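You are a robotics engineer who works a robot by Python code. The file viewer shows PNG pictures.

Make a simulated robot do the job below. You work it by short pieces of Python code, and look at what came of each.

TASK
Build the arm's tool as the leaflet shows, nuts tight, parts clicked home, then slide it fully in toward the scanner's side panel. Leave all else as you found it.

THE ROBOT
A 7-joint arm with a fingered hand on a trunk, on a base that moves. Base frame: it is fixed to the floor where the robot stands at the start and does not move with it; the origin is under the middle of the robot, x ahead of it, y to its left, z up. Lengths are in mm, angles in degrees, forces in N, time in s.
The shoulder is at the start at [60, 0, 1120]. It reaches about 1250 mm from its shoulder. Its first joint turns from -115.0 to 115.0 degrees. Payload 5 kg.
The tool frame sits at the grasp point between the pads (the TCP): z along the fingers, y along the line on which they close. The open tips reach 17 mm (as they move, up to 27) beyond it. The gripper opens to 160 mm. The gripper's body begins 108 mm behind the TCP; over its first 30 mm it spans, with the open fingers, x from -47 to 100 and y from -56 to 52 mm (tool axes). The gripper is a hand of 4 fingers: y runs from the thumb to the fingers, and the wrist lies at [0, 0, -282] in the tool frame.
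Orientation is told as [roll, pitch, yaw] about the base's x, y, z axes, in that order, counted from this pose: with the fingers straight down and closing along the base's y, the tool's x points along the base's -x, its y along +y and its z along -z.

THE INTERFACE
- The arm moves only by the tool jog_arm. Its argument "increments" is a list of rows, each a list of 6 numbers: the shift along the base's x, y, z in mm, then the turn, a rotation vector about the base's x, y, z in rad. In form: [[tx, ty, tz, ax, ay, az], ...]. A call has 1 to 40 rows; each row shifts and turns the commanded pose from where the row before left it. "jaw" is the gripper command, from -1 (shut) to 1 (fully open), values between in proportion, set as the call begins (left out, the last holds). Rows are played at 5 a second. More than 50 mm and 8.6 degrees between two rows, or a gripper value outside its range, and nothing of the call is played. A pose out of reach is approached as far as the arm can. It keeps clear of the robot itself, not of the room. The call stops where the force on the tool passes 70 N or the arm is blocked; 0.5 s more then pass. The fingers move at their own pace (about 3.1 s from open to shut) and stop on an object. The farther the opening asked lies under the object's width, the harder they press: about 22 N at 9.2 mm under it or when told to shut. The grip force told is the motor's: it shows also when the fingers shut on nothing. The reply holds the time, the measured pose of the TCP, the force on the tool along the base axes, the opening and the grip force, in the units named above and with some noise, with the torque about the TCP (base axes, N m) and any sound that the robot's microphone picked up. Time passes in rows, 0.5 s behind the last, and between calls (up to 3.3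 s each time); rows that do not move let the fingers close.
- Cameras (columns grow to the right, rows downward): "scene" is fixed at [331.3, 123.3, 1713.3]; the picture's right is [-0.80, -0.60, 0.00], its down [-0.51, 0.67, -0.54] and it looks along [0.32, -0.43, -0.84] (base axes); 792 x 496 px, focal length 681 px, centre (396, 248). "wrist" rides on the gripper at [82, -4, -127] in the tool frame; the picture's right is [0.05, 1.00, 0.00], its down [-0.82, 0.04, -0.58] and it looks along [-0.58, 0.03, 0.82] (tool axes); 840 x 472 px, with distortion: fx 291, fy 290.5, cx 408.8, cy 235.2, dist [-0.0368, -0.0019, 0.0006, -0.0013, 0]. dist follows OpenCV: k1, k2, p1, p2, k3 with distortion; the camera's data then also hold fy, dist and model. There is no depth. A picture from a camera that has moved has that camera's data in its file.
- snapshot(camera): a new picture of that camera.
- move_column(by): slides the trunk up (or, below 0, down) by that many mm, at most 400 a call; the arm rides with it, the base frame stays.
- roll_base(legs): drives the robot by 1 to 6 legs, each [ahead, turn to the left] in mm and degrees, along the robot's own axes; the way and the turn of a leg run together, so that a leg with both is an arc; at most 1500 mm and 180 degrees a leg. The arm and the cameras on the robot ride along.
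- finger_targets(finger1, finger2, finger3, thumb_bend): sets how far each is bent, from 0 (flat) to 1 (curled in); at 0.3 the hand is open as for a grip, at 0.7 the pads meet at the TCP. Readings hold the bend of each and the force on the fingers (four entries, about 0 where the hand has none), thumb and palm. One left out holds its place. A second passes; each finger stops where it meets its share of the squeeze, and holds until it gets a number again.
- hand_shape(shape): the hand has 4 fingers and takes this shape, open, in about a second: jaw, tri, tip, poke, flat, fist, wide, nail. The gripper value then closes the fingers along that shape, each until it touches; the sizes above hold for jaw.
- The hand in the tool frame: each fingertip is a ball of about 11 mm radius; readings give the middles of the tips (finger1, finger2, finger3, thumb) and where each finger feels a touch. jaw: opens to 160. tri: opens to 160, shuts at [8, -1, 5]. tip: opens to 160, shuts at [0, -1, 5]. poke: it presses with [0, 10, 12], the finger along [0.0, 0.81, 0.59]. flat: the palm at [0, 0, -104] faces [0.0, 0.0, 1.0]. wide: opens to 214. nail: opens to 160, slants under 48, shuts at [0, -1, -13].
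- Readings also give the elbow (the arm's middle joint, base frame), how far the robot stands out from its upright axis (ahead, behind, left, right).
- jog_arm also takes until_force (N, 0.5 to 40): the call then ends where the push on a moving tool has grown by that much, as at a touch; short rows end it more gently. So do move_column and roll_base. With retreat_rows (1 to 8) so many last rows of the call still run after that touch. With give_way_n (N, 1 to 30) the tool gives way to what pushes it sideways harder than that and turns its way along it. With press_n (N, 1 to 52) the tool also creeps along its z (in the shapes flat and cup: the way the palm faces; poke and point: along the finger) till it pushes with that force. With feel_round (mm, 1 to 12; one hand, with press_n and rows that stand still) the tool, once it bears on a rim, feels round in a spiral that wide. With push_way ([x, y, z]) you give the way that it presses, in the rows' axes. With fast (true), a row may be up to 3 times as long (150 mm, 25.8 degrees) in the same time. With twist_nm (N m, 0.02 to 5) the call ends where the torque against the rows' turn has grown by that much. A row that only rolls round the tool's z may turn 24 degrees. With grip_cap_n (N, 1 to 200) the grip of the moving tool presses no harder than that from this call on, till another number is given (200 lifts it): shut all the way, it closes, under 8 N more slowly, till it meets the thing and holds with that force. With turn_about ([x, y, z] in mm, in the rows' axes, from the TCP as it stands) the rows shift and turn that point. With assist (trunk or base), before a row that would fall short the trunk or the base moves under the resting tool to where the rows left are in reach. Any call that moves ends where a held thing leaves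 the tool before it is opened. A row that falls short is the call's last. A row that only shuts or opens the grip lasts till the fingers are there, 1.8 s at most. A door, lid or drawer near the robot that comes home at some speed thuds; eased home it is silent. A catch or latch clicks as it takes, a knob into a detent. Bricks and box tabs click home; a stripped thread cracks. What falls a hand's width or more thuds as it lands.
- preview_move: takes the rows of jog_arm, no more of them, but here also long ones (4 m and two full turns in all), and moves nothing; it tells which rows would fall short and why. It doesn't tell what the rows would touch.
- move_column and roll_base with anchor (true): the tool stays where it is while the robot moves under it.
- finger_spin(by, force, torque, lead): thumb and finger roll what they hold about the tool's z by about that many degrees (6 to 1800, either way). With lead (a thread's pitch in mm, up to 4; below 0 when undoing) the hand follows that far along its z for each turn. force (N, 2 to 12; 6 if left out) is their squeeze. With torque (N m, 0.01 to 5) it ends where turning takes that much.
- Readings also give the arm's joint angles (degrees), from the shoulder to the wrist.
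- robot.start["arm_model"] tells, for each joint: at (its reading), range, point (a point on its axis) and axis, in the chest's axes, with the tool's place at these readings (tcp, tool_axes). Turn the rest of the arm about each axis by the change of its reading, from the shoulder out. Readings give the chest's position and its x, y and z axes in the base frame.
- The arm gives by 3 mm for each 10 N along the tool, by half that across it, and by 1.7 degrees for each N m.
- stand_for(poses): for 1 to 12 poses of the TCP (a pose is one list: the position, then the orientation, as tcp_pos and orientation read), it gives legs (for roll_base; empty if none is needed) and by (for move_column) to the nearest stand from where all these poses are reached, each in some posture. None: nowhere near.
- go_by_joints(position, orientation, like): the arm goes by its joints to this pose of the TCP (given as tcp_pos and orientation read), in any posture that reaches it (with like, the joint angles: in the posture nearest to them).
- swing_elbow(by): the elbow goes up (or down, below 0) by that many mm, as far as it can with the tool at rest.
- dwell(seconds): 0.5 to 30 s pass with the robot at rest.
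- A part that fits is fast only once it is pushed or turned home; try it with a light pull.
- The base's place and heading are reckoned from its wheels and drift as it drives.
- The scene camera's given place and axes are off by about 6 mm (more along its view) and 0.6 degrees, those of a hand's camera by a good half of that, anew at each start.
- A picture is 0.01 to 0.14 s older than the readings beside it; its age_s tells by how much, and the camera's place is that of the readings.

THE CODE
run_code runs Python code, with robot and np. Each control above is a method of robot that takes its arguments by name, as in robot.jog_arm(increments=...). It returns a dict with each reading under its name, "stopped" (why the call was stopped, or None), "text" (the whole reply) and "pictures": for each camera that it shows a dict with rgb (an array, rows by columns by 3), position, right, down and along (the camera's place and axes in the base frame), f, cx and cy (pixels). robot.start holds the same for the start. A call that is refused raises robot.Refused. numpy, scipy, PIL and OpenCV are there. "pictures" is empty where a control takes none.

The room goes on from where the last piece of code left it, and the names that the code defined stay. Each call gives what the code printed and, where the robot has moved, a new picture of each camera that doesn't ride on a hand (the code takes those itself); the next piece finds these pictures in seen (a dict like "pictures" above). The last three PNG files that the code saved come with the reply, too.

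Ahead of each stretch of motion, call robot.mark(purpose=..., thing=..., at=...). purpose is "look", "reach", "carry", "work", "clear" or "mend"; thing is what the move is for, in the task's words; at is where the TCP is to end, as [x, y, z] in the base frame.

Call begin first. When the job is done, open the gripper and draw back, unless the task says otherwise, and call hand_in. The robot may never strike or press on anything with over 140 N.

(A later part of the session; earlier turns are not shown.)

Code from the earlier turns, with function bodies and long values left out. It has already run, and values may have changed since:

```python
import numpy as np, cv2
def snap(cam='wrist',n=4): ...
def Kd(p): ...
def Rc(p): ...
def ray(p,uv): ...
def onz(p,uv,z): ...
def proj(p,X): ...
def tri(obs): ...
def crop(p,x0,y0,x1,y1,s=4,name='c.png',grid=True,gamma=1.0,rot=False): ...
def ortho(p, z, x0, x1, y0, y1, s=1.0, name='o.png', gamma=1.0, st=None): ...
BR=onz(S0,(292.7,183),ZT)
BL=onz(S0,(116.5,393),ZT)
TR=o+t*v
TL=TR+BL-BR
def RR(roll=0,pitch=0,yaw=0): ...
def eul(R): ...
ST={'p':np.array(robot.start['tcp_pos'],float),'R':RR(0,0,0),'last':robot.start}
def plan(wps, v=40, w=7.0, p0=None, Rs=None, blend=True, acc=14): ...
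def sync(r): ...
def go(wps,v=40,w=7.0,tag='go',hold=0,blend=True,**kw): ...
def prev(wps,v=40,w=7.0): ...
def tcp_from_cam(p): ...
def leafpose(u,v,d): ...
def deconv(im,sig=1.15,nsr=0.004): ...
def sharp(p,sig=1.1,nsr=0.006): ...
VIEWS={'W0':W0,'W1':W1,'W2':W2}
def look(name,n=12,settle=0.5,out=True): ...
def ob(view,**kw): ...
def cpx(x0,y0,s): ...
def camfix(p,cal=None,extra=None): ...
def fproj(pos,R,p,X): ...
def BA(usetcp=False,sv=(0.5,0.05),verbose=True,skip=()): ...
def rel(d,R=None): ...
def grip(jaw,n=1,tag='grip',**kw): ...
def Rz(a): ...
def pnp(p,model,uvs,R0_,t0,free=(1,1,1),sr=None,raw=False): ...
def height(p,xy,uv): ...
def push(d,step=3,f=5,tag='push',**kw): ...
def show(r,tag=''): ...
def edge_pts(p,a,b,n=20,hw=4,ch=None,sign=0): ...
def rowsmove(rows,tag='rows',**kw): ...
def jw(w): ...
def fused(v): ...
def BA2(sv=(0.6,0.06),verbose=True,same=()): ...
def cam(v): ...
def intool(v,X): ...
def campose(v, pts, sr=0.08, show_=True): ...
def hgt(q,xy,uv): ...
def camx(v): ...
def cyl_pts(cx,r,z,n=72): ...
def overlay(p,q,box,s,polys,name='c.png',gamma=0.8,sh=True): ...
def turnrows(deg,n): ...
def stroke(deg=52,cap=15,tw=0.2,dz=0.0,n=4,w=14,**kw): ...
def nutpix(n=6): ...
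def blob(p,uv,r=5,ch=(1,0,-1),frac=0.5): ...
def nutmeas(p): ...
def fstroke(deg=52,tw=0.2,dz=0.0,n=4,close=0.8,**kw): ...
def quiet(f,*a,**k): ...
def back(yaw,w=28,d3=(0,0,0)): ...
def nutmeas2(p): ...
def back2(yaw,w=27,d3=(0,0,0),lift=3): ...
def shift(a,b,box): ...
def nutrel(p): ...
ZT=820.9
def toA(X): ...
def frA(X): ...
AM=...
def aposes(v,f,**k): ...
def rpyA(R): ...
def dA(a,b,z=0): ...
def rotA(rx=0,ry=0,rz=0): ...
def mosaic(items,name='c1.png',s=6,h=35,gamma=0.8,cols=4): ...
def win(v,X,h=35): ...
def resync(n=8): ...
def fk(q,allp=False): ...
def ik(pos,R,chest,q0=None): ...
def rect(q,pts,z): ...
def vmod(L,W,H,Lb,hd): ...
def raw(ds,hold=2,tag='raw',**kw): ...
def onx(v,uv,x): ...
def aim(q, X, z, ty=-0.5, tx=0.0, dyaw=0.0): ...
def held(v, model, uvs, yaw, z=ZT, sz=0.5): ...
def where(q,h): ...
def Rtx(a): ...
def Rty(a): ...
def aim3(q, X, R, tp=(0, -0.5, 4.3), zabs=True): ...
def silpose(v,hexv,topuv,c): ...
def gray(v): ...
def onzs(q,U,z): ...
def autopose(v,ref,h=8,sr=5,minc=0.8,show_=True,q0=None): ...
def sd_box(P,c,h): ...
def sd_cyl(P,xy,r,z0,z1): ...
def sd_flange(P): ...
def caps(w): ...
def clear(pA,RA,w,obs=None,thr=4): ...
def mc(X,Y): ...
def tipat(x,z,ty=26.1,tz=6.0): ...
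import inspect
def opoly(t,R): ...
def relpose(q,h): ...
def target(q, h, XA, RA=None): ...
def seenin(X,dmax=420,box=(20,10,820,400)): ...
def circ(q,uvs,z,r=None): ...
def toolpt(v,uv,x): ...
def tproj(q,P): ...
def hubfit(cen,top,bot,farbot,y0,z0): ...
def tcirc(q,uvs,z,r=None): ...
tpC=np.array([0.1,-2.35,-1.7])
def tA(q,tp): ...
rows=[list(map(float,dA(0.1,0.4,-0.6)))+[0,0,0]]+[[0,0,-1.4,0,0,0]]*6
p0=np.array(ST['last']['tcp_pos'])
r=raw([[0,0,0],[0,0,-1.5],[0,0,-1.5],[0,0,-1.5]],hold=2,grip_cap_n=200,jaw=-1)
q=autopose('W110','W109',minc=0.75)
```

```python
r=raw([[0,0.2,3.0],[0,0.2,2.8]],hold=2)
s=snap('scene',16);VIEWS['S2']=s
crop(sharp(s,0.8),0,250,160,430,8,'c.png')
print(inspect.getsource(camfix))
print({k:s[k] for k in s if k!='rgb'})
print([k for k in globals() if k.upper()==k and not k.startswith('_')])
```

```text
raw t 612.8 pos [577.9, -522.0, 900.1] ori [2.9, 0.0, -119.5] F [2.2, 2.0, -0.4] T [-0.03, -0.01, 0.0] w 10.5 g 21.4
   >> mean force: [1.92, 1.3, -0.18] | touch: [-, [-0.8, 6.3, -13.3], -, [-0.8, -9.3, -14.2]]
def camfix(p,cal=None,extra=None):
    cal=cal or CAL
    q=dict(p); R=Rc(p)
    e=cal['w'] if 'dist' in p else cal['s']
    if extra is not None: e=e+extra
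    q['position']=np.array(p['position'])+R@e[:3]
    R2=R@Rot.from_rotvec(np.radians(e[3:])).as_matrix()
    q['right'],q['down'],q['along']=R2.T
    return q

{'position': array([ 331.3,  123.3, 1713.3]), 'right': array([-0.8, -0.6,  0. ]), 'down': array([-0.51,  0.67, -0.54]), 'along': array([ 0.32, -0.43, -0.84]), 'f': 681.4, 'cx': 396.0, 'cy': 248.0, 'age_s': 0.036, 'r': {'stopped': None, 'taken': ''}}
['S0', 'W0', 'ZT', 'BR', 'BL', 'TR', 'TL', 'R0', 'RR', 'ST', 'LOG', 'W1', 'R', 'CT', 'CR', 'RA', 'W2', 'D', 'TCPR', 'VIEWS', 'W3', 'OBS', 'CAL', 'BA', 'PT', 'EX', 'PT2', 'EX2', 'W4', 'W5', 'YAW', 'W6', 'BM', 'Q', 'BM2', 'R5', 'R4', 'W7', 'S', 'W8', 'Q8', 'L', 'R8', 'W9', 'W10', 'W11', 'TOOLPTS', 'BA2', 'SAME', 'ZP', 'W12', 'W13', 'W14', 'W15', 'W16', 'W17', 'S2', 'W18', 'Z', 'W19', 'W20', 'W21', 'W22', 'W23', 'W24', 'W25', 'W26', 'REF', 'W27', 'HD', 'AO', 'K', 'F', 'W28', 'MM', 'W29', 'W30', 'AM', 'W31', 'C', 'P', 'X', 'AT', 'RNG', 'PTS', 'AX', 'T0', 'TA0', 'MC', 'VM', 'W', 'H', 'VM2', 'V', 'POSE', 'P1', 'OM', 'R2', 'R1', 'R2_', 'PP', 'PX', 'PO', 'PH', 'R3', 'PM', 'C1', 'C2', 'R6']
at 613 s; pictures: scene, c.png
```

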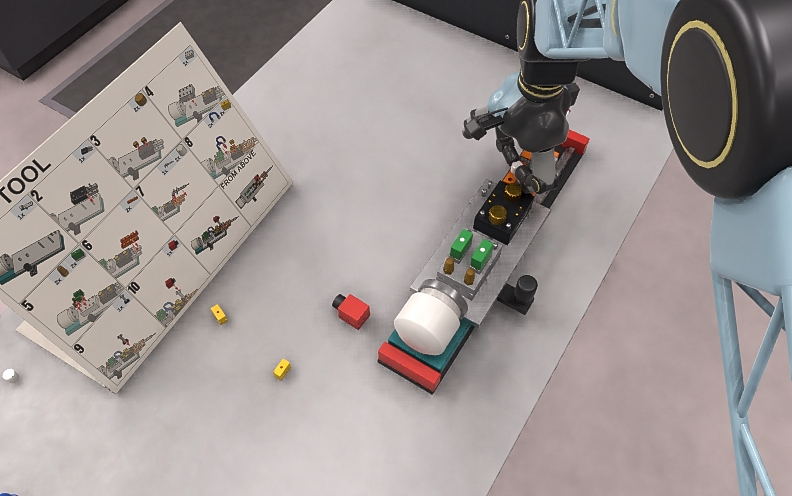

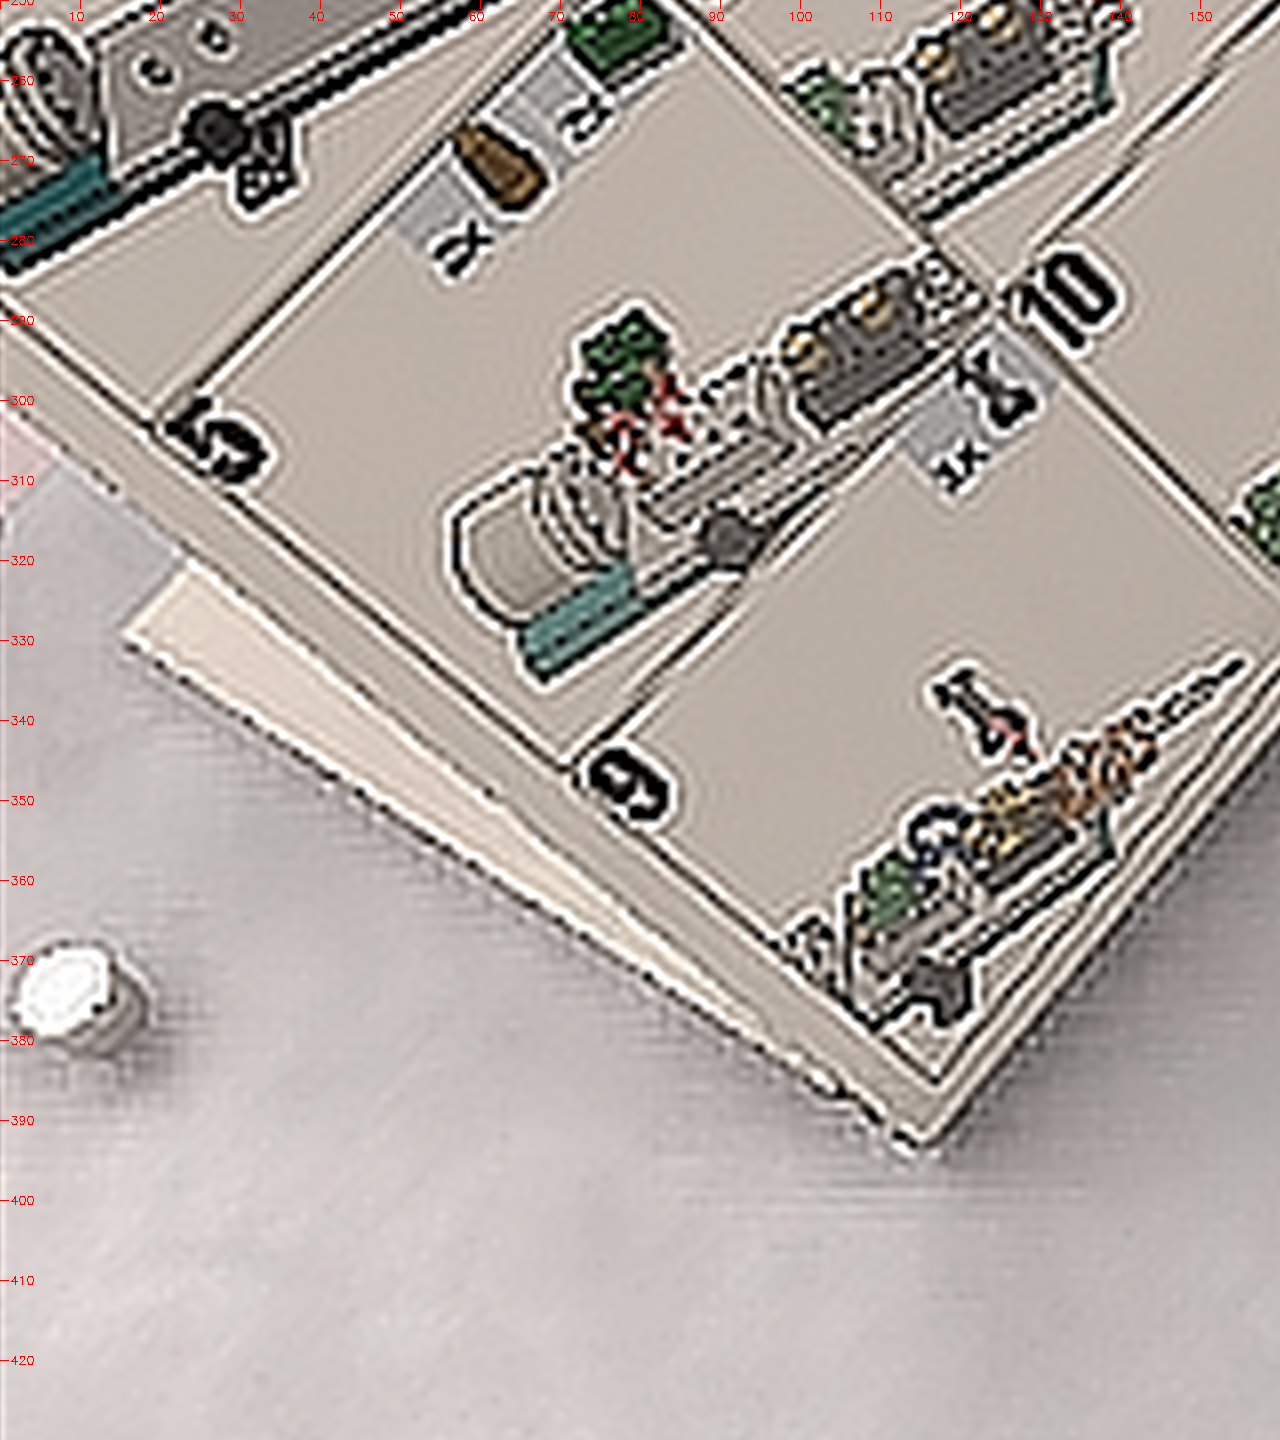

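```python
r=raw([[0,0,2.0]],hold=2)
qs=camfix(VIEWS['S2']);c=cpx(0,250,8)
print('cap1 check',onz(qs,(196.8,355.8),ZT+13))
print('cap2',onz(qs,c(62,990),ZT+13))
print('leaflet near corner',onz(qs,c(920,1148),ZT),'base far corner',onz(qs,c(122,637),ZT),'far front',onz(qs,(293,186),ZT))
q94=cam('W94');print('W94 cap2',onz(q94,(776,342),ZT+13))
crop(sharp(VIEWS['W94']),700,310,840,450,8,'c.png')
crop(sharp(VIEWS['W3']),540,130,840,472,4,'c1.png')
print(BL,TL,BR,TR)
```

```text
raw t 613.5 pos [579.2, -524.0, 900.4] ori [3.0, 0.0, -119.7] F [0.8, 2.1, -4.6] T [-0.04, 0.0, 0.03] w 9.6 g 21.6
   >> mean force: [0.68, 0.8, -4.19] | touch: [-, [0.1, 6.5, -12.7], -, [-0.3, -10.1, -13.9]]
cap1 check [778.62 -27.11 833.9 ]
cap2 [965.74 146.36 833.9 ]
leaflet near corner [834.2   76.75 820.9 ] base far corner [1023.58   98.88  820.9 ] far front [ 877.46 -336.61  820.9 ]
W94 cap2 [776.95 -36.49 833.9 ]
[846.84  84.03 808.  ] [ 995.91  101.86 1077.46] [ 897.53 -339.86  808.  ] [1046.59 -322.03 1077.46]
at 614 s; pictures: scene, c.png, c1.png
```

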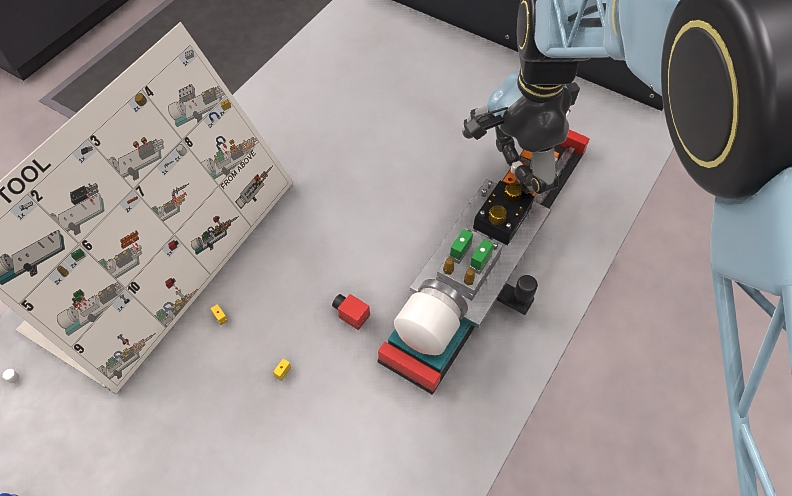

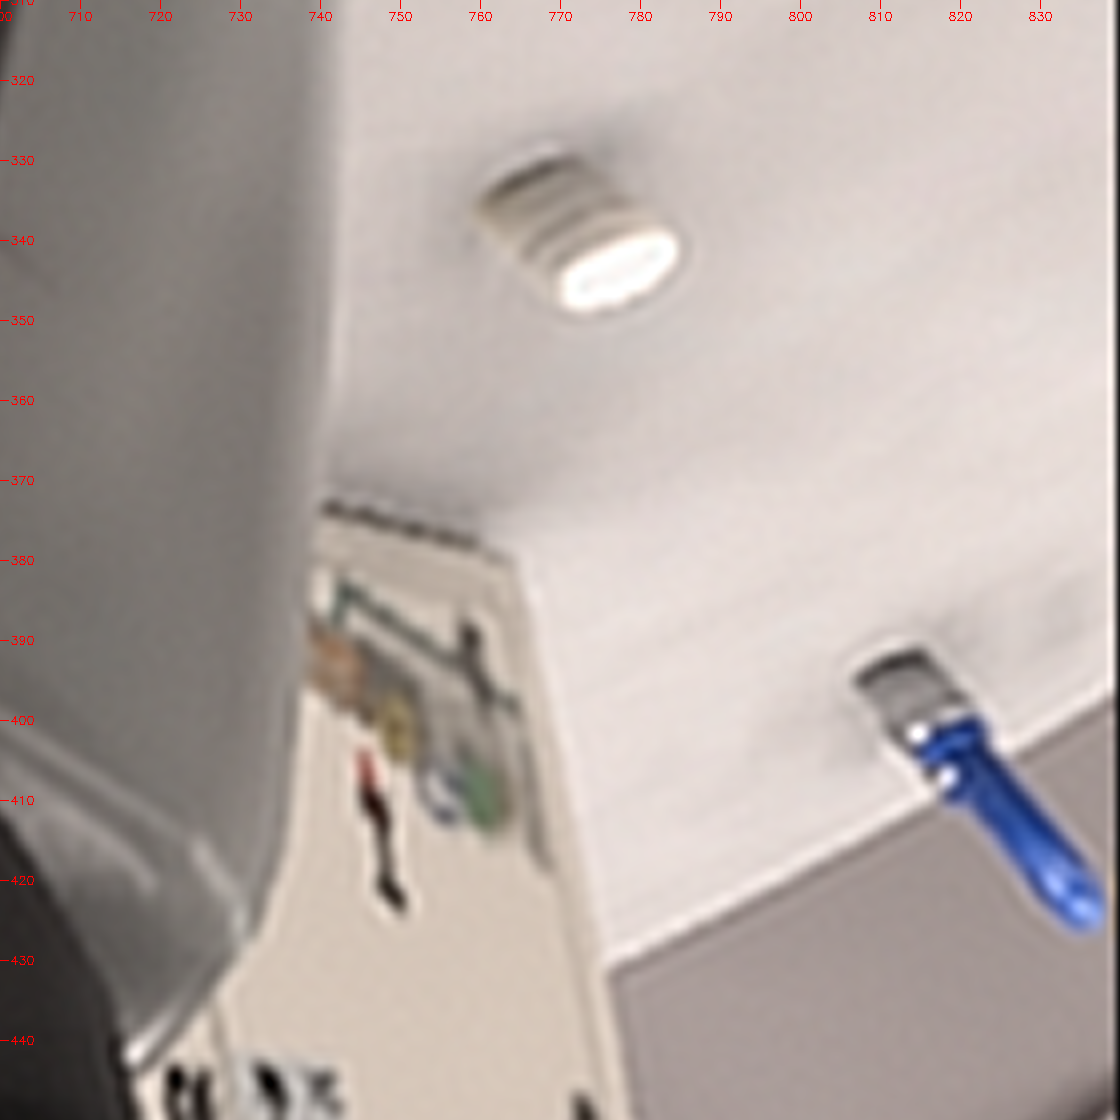

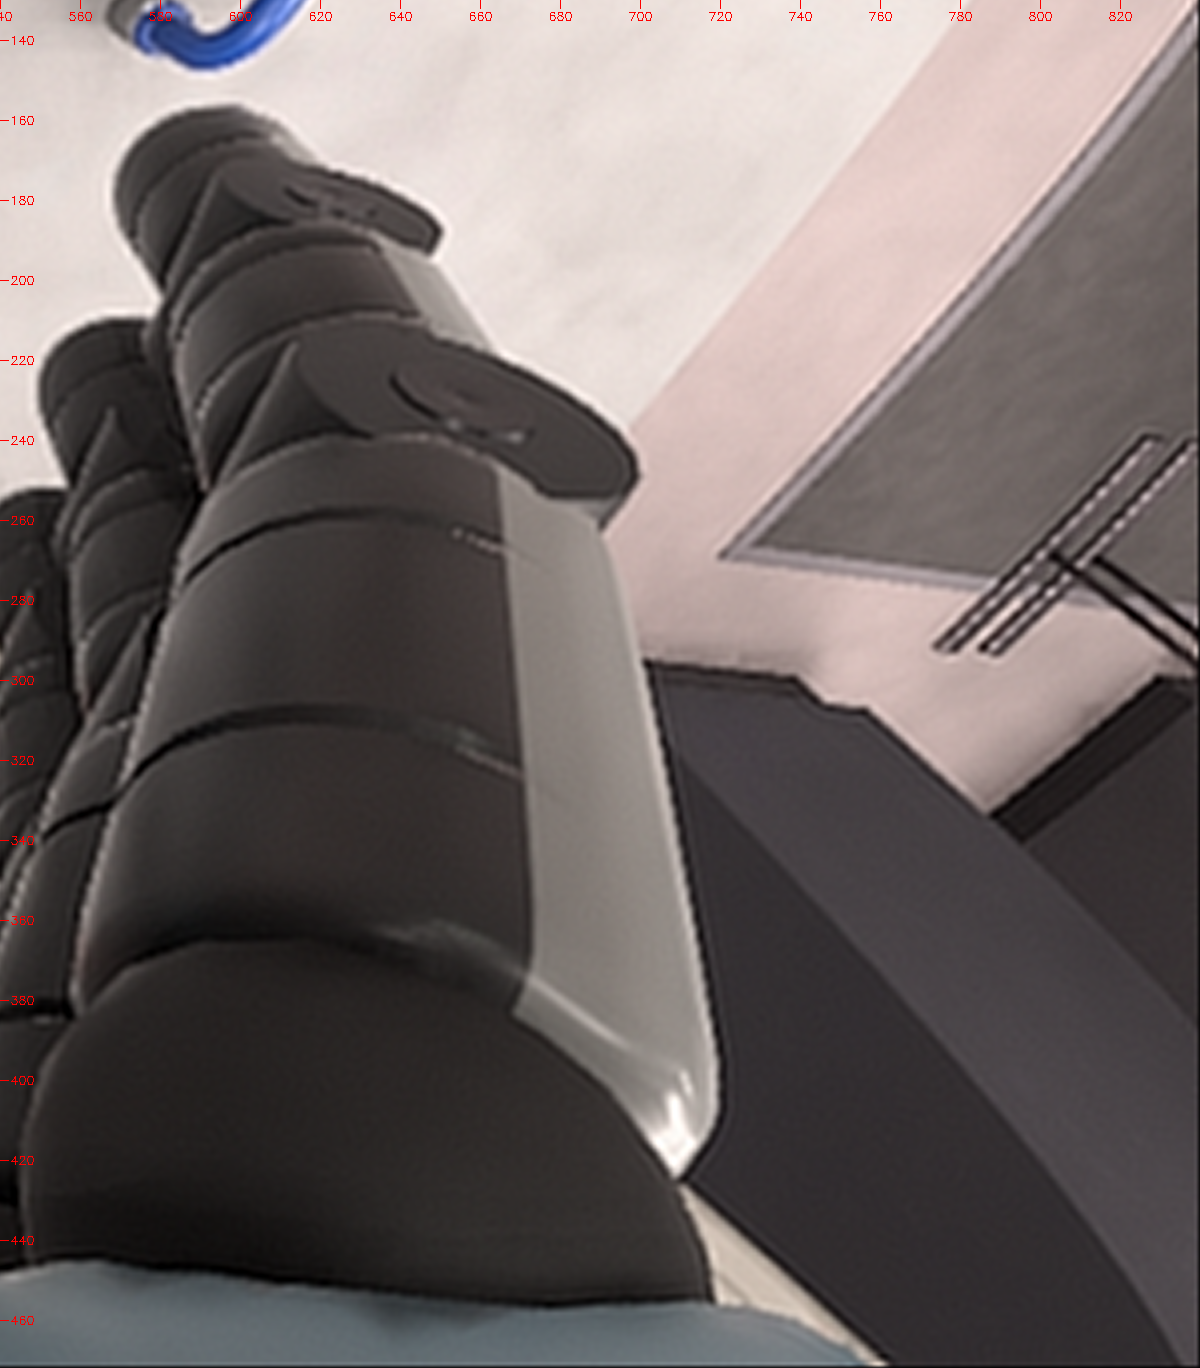

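```python
C2=np.array([965.7,144.8,ZT])
R7=RR(3.5,-7.5,-83.3)
p0=ST['p'].copy()
wp=[(p0+[0,0,38],None),(p0+[35,50,66],RR(3,-1,-115)),(np.array([715,-100,968]),RR(3,-4,-95)),(np.array([775,170,962]),R7),(np.array([900,190,935]),R7),(C2+[0,14,70],R7),(C2+[1,5,44],R7)]
prev(wp+[(C2+[0,0,0],R7)],v=49)
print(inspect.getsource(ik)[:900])
```

```text
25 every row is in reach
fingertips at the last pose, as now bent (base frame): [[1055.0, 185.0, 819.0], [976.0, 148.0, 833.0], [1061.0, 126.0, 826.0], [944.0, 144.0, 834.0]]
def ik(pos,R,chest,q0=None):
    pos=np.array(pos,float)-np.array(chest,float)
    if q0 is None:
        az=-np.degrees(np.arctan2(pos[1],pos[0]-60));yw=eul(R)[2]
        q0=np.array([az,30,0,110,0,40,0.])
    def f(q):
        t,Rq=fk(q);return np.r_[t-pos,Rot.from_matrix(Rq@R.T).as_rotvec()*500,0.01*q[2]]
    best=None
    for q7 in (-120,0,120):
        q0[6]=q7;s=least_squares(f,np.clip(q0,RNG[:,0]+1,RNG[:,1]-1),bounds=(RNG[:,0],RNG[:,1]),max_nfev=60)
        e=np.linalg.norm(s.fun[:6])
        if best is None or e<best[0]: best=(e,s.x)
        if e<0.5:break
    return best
at 614 s; pictures: scene
```

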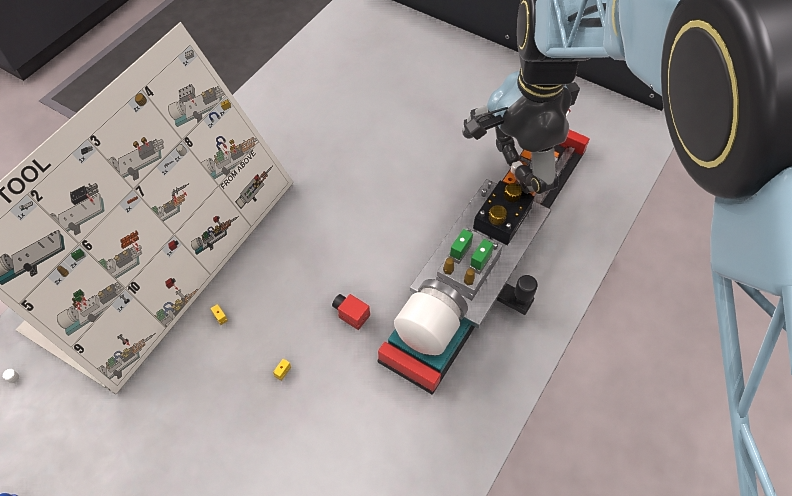

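```python
robot.mark(purpose='clear',thing='white cap',at=[float(x) for x in p0+[0,0,38]])
r=grip(jw(25),n=1)
r=go(wp[:1],v=16)
robot.mark(purpose='reach',thing='second white cap',at=[965.7,146.0,820.5])
r=go(wp[1:],v=40,w=7,jaw=jw(28),hold=1)
look('W111')
```

```text
grip t 616.0 pos [579.3, -524.1, 900.2] ori [3.0, 0.0, -119.7] F [-0.3, 0.1, -1.4] T [-0.01, -0.01, 0.03] w 26.0 g 0.1
   >> mean force: [-0.08, 0.27, -0.05]
   tips [[29.5, 123.6, -13.2], [0.0, 22.9, -11.6], [-29.6, 124.2, -13.8], [0.0, -24.4, -14.4]] ff [0.1, 0.1, 0.1, 0.1, 0.0, 0.0]
go t 617.1 pos [577.7, -523.1, 942.9] ori [3.0, 0.0, -119.7] F [-0.2, 1.0, 0.1] T [-0.01, 0.03, -0.01] w 25.9 g 0.0
   err [-2.3   0.3   1.34] q [36.9, 40.4, -10.2, 88.2, 9.7, 49.3, -21.3]
go t 622.9 pos [964.8, 150.6, 864.2] ori [3.8, -7.4, -83.7] F [0.5, -0.2, -0.8] T [0.0, 0.01, 0.02] w 26.9 g 0.1
   err [-1.9  0.8 -0.7] q [-12.5, 69.6, -2.7, 39.6, -5.6, 67.9, 6.9]
W111 tcp [965.1, 149.7, 865.7] [3.9, -7.5, -83.7] camtcp [965.28 149.15 865.28] [  3.89  -7.43 -83.74] w 27.1 F [-0.7, -0.6, -0.1]
at 623 s; pictures: scene, w.png
```

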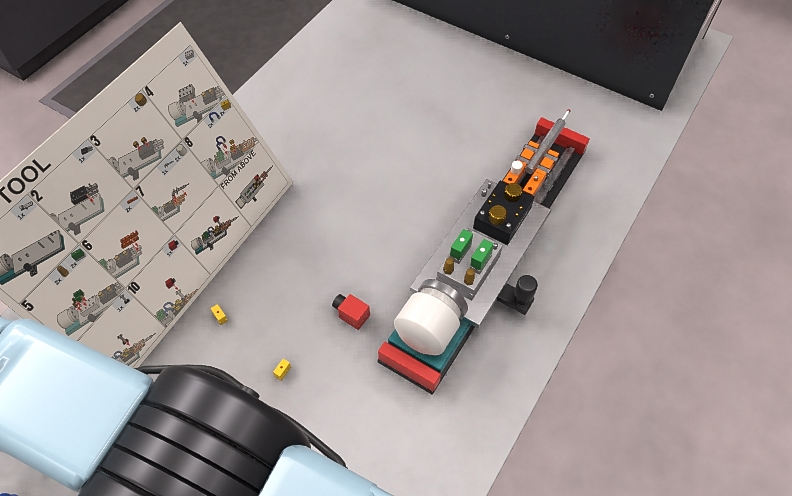

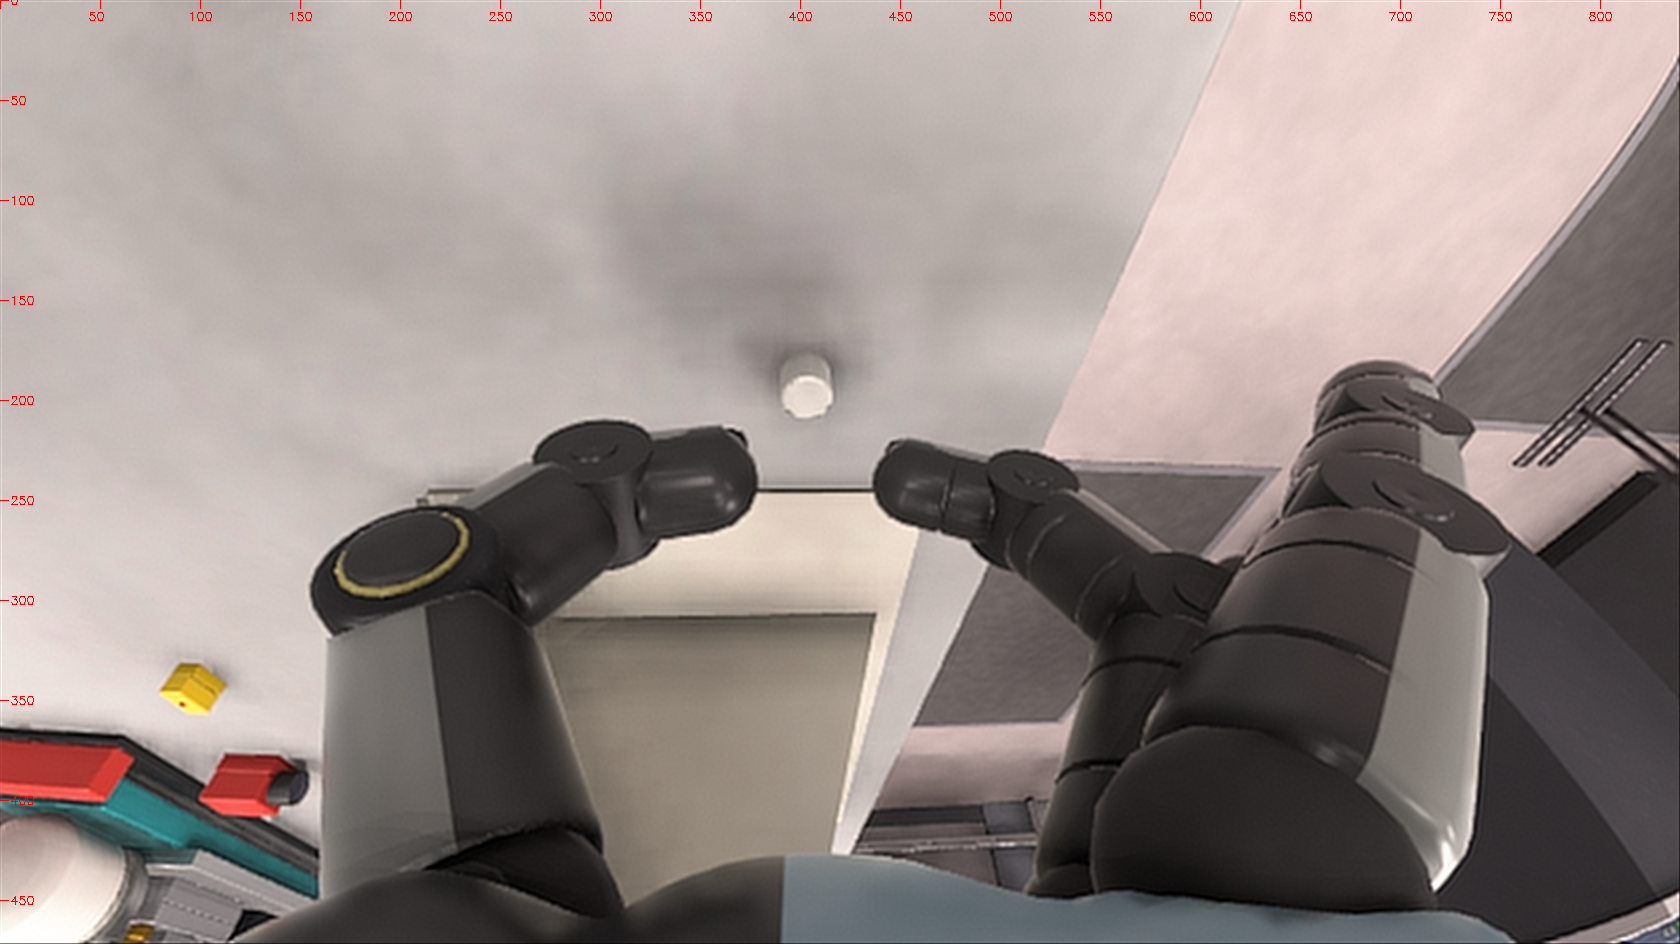

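```python
crop(sharp(VIEWS['W111']),375,165,435,225,14,'c.png',gamma=1.5)
q=cam('W111');print(q['T'],eul(q['TR']))
print('edge',onz(q,(600,45),ZT),onz(q,(525,222),ZT),'leaflet base',onz(q,(380,245),ZT),onz(q,(435,245),ZT))
```

```text
[965.18 149.45 865.76] [  3.89  -7.46 -83.72]
edge [1048.7   240.05  820.9 ] [1061.04  125.28  820.9 ] leaflet base [956.11  88.59 820.9 ] [998.79  93.5  820.9 ]
at 623 s; pictures: c.png
```

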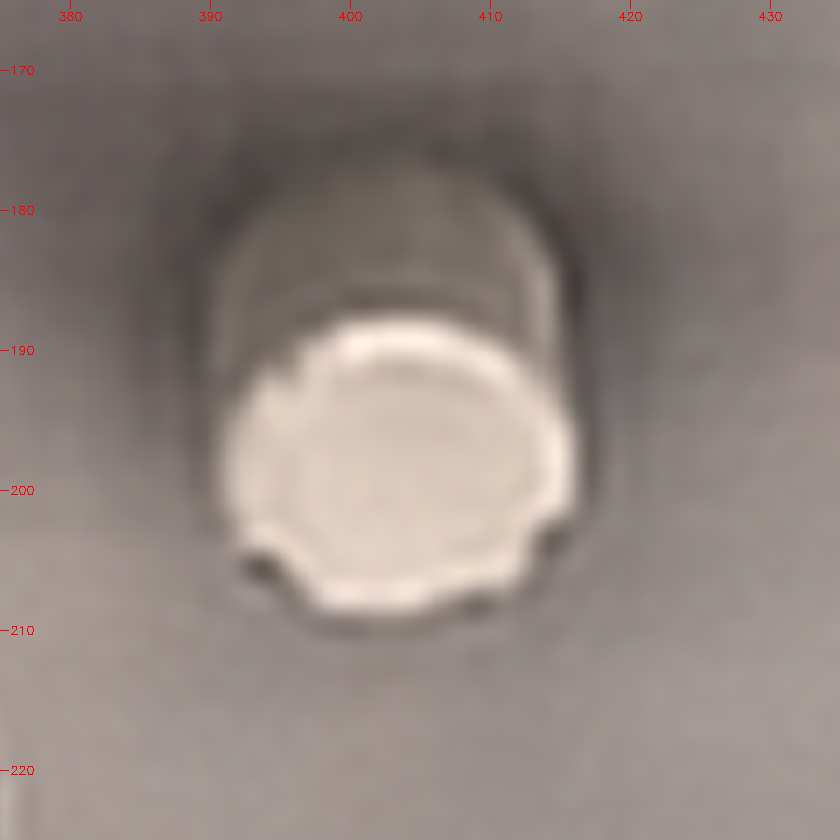

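```python
c=cpx(375,165,14)
top=[c(*u) for u in [(218,470),(240,545),(320,608),(390,615),(510,587),(577,470),(555,395),(490,338),(400,313),(320,330),(250,385)]]
bot=[c(*u) for u in [(400,160),(310,175),(240,230),(480,180),(540,240)]]
x,_=circ(q,top,ZT+12.6);print(x,circ(q,bot,ZT,8.0))
X=np.array([x[0],x[1],ZT+12.3])
pg=aim3(q,X,R7,(0,-2.0,-13));print(pg)
r=go([(pg+[0,1,12],R7),(pg,R7)],v=12,hold=2)
print(r['fingertips'],r['finger forces'])
look('W112',out=False,settle=0)
crop(sharp(VIEWS['W112']),350,190,470,280,10,'c.png',gamma=1.0)
q=cam('W112');print(q['T'])
```

```text
[965.21 143.47   8.14] (array([965.14, 143.7 ]), np.float64(0.061214408123428043))
[969.69 142.47 819.6 ]
go t 624.6 pos [967.6, 142.4, 819.3] ori [3.8, -7.5, -83.7] F [0.5, -0.3, 4.1] T [-0.01, 0.08, 0.04] w 27.5 g 0.0
   >> mean force: [-0.34, 0.1, 3.08] | touch: [-, -, -, [6.2, -27.2, -3.0]]
   err [-2.09 -0.07 -0.3 ] q [-12.0, 72.6, -2.8, 39.0, -5.6, 65.3, 6.7]
[[30.1, 125.6, -15.3], [-0.3, 24.0, -10.6], [-30.3, 124.0, -15.8], [0.2, -26.4, -15.2]] [0.1, 0.1, 0.0, 0.0, 4.2, 0.0]
W112 tcp [967.6, 142.4, 819.3] [3.8, -7.5, -83.7] camtcp [969.72 141.74 818.96] [  3.75  -7.27 -83.74] w 27.5 F [0.5, -0.3, 4.1]
[968.55 142.1  819.37]
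at 625 s; pictures: scene, c.png
```

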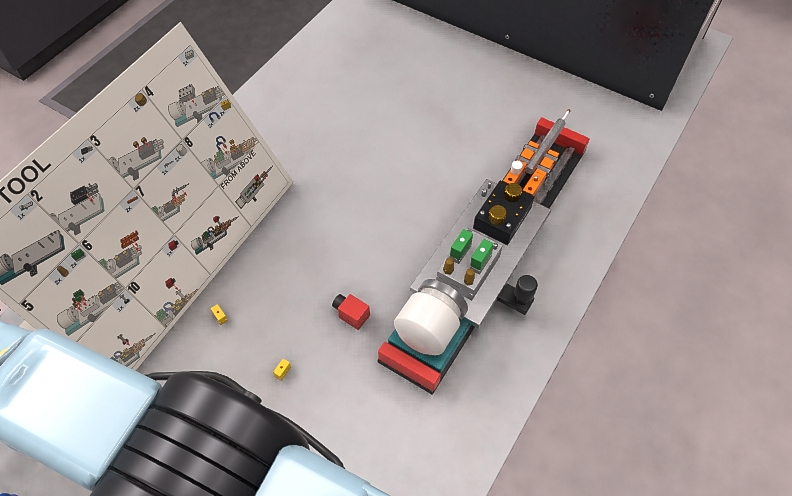

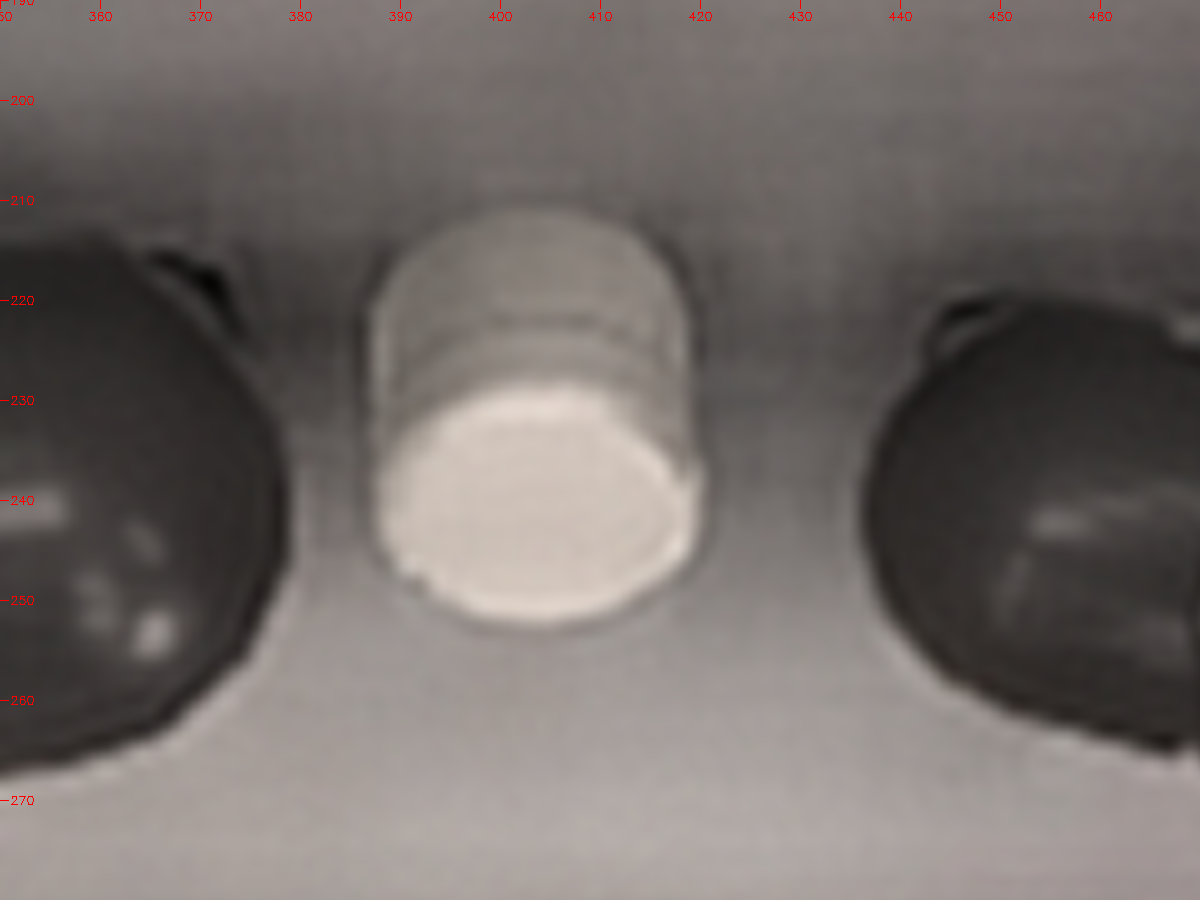

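```python
r=robot.jog_arm(increments=[[0,0,1.4,0,0,0],[0.]*6,[0.]*6,[0.]*6],jaw=-1,grip_cap_n=13);show(r);ST['p']=ST['p']+[0,0,1.4]
print(r['fingertips'],r['finger forces'])
look('W113',out=False,settle=0)
crop(sharp(VIEWS['W113']),350,190,470,280,10,'c.png',gamma=1.0)
q=cam('W113');print(q['T'])
```

```text
t 625.9 pos [967.4, 142.5, 819.3] ori [3.9, -7.5, -83.7] F [0.3, 0.1, 0.3] T [0.01, 0.04, 0.02] w 12.3 g 12.9
   >> mean force: [-0.64, -0.38, 1.54] | touch: [-, [0.6, 6.2, -12.7], -, [1.2, -10.5, -14.6]]
[[29.9, 120.1, -10.7], [0.4, 13.9, -12.5], [-29.3, 119.7, -10.0], [0.0, -20.3, -14.8]] [0.0, 7.8, 0.0, 0.0, 8.0, 0.0]
W113 tcp [967.4, 142.5, 819.3] [3.9, -7.5, -83.7] camtcp [969.52 141.84 818.88] [  3.81  -7.27 -83.76] w 12.3 F [0.3, 0.1, 0.3]
[968.35 142.2  819.36]
at 626 s; pictures: scene, c.png
```

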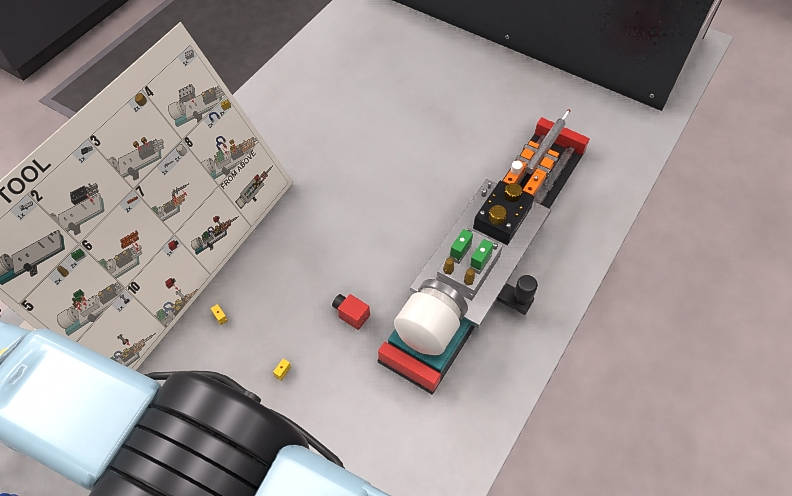

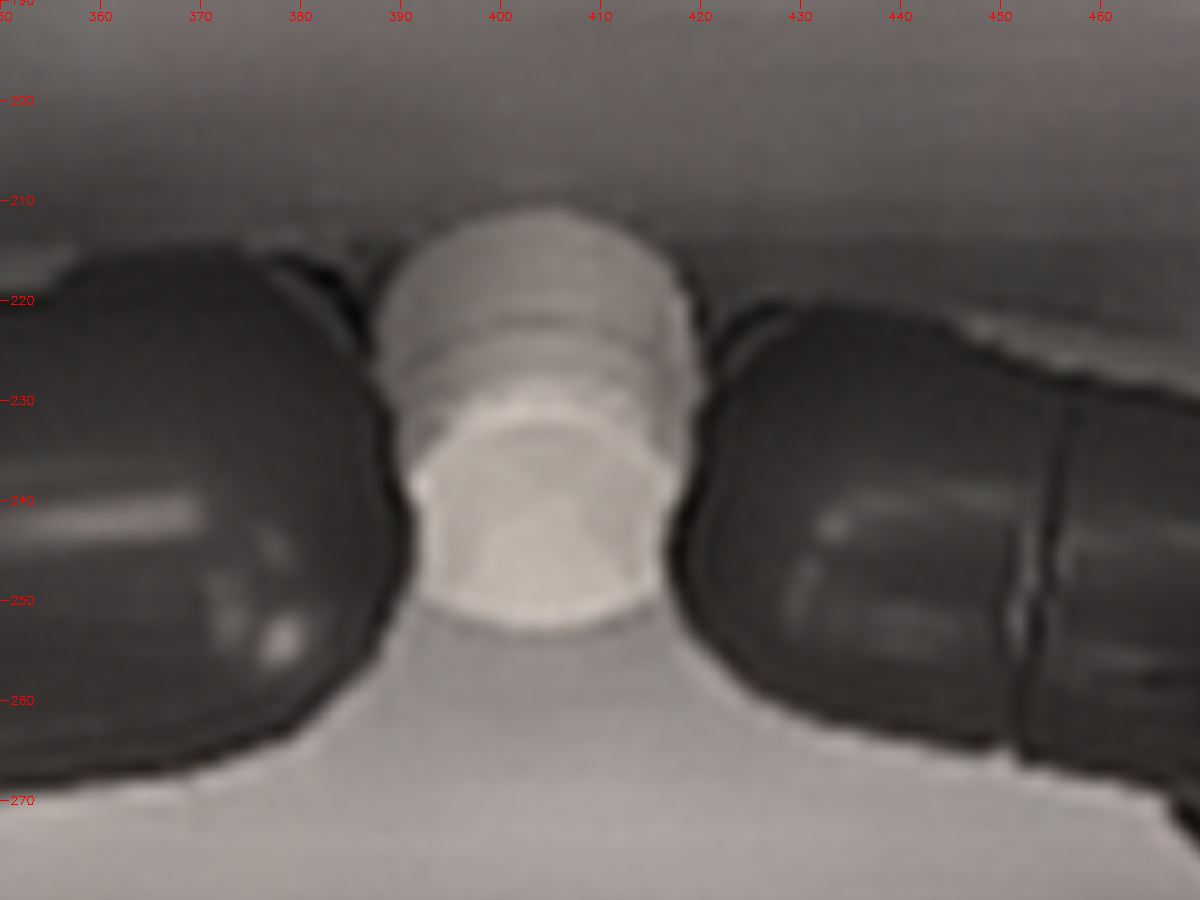

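```python
c=cpx(350,190,10)
bot=[c(*u) for u in [(545,205),(480,216),(415,260),(378,330),(610,220),(670,270),(700,345)]]
top=[c(*u) for u in [(425,595),(480,620),(545,631),(610,620),(655,595)]]
for dz in (-1,0,1):
    x,_=circ(q,bot,ZT+dz,8.0);b_=(np.r_[x,ZT+dz]-q['T'])@q['TR'];u_=(np.r_[x,ZT+dz+12]-q['T'])@q['TR'];print(dz,b_,u_)
x,_=circ(q,bot,ZT,8.0);tpC2=(np.r_[x,ZT]-q['T'])@q['TR']
R8=RR(3.5,-7.5,-44.2)
ph=frA([69.85,-16.6,58])-R8@tpC2+[1.0,-0.5,0.8]
robot.mark(purpose='carry',thing='second white cap',at=[float(x) for x in ph-[0,0,29]])
p0=ST['p'].copy()
wp=[(p0+[0,2,25],None),(p0+[-8,20,75],None),(np.array([895,192,938]),R7),(np.array([770,165,965]),R7),(np.array([690,-120,972]),RR(3.5,-7.5,-72)),(np.array([600,-430,968]),RR(3.5,-7.5,-48)),(ph+[4,8,18],R8),(ph,R8)]
r=go(wp,v=40,w=7,hold=1)
look('W114')
```

```text
-1 [ 2.39 -2.08 -1.  ] [  0.85  -1.29 -12.87]
0 [ 3.04 -2.1  -2.09] [  1.5   -1.3  -13.97]
1 [ 3.68 -2.11 -3.19] [  2.14  -1.31 -15.06]
go t 631.9 pos [548.3, -524.3, 930.2] ori [4.0, -7.6, -44.3] F [0.6, -1.1, -0.3] T [0.03, -0.03, -0.01] w 10.8 g 13.6
   >> touch: [-, [0.8, 5.5, -13.0], -, [1.2, -8.6, -14.1]]
   err [-0.48  0.39 -0.  ] q [54.2, 37.3, 10.3, 96.5, -3.1, 39.2, -90.1]
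W114 tcp [548.3, -524.0, 930.6] [3.9, -7.6, -44.5] camtcp [ 547.29 -523.08  930.02] [  3.92  -7.51 -44.52] w 10.8 F [-0.6, 0.7, 0.1]
at 632 s; pictures: scene, w.png
```

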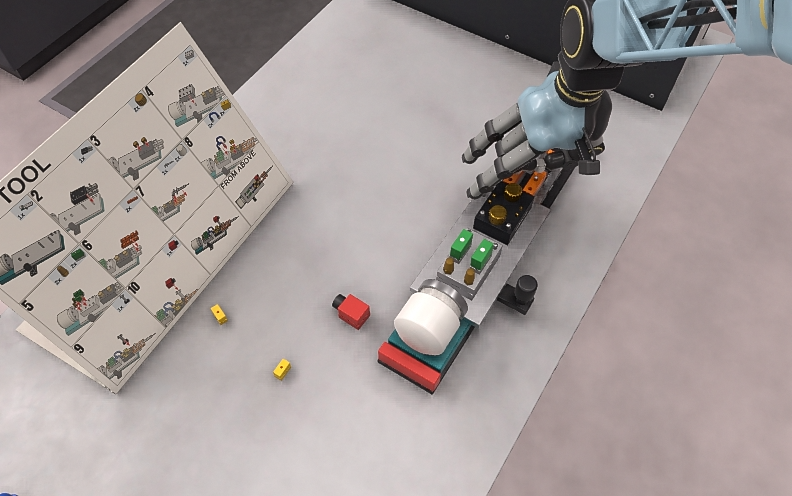

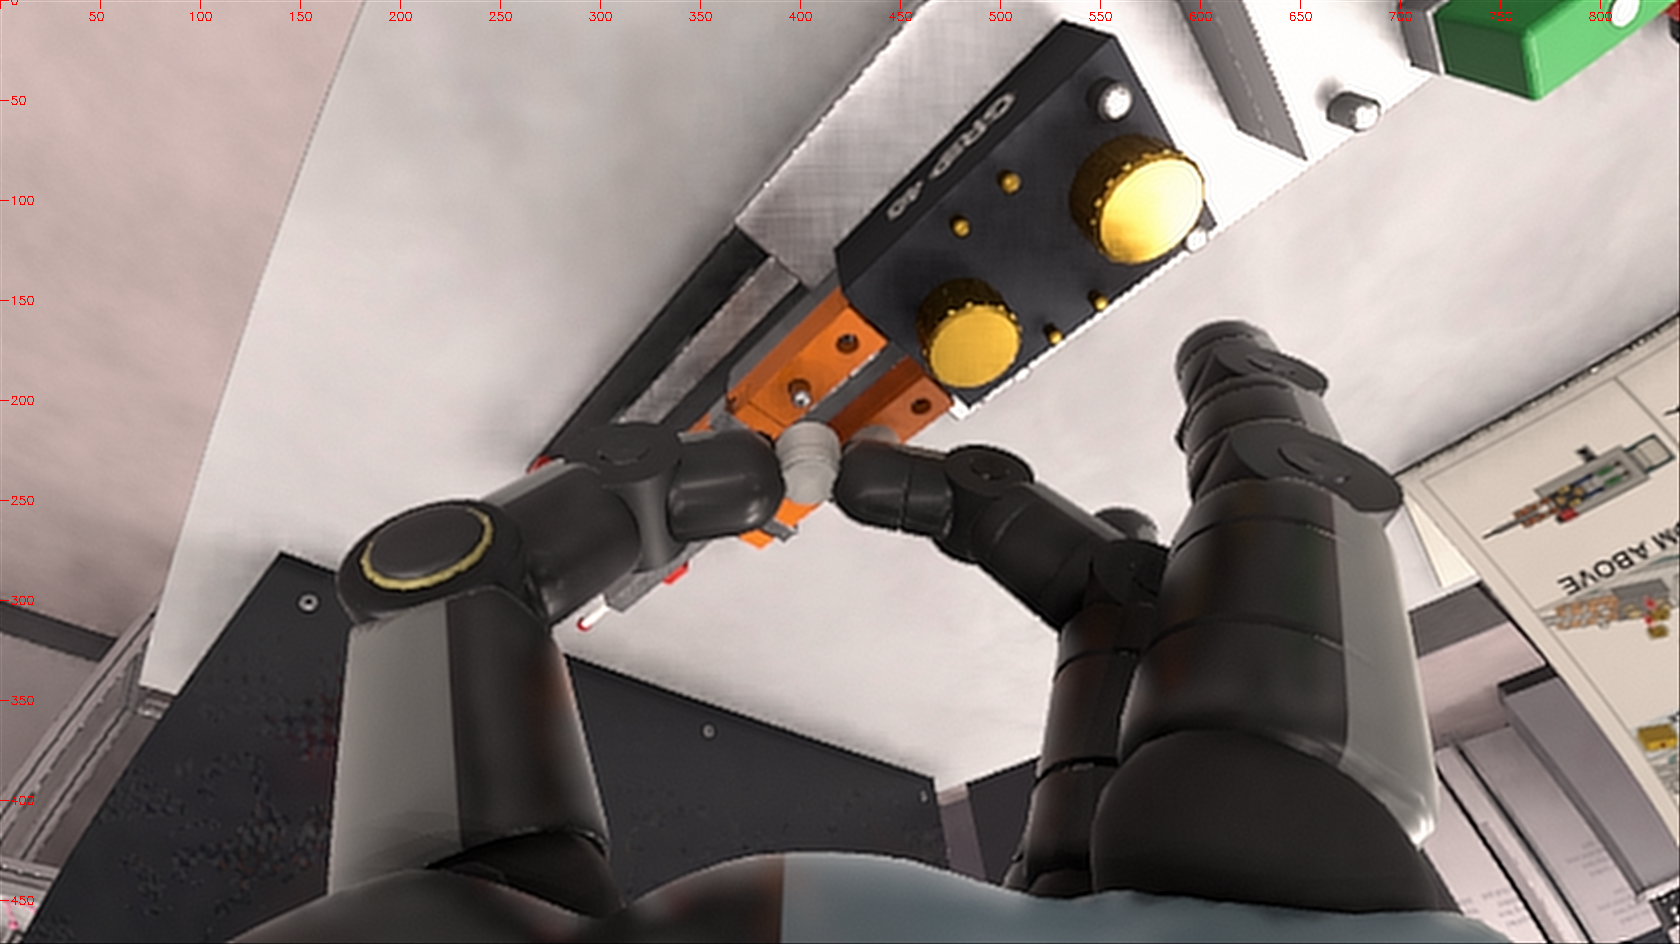

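```python
q=cam('W114')
pl=[([frA(AM[k])],(255,0,255)) for k in ['cFL','s1L','s2L','s1R','s2R','hL','hR','jL1','m_hL']]
overlay(VIEWS['W114'],q,(355,20,700,225),5,pl,'c.png',gamma=1.0)
crop(sharp(VIEWS['W114']),350,180,470,280,10,'c1.png',gamma=1.0)
```

```text
at 632 s; pictures: c.png, c1.png
```

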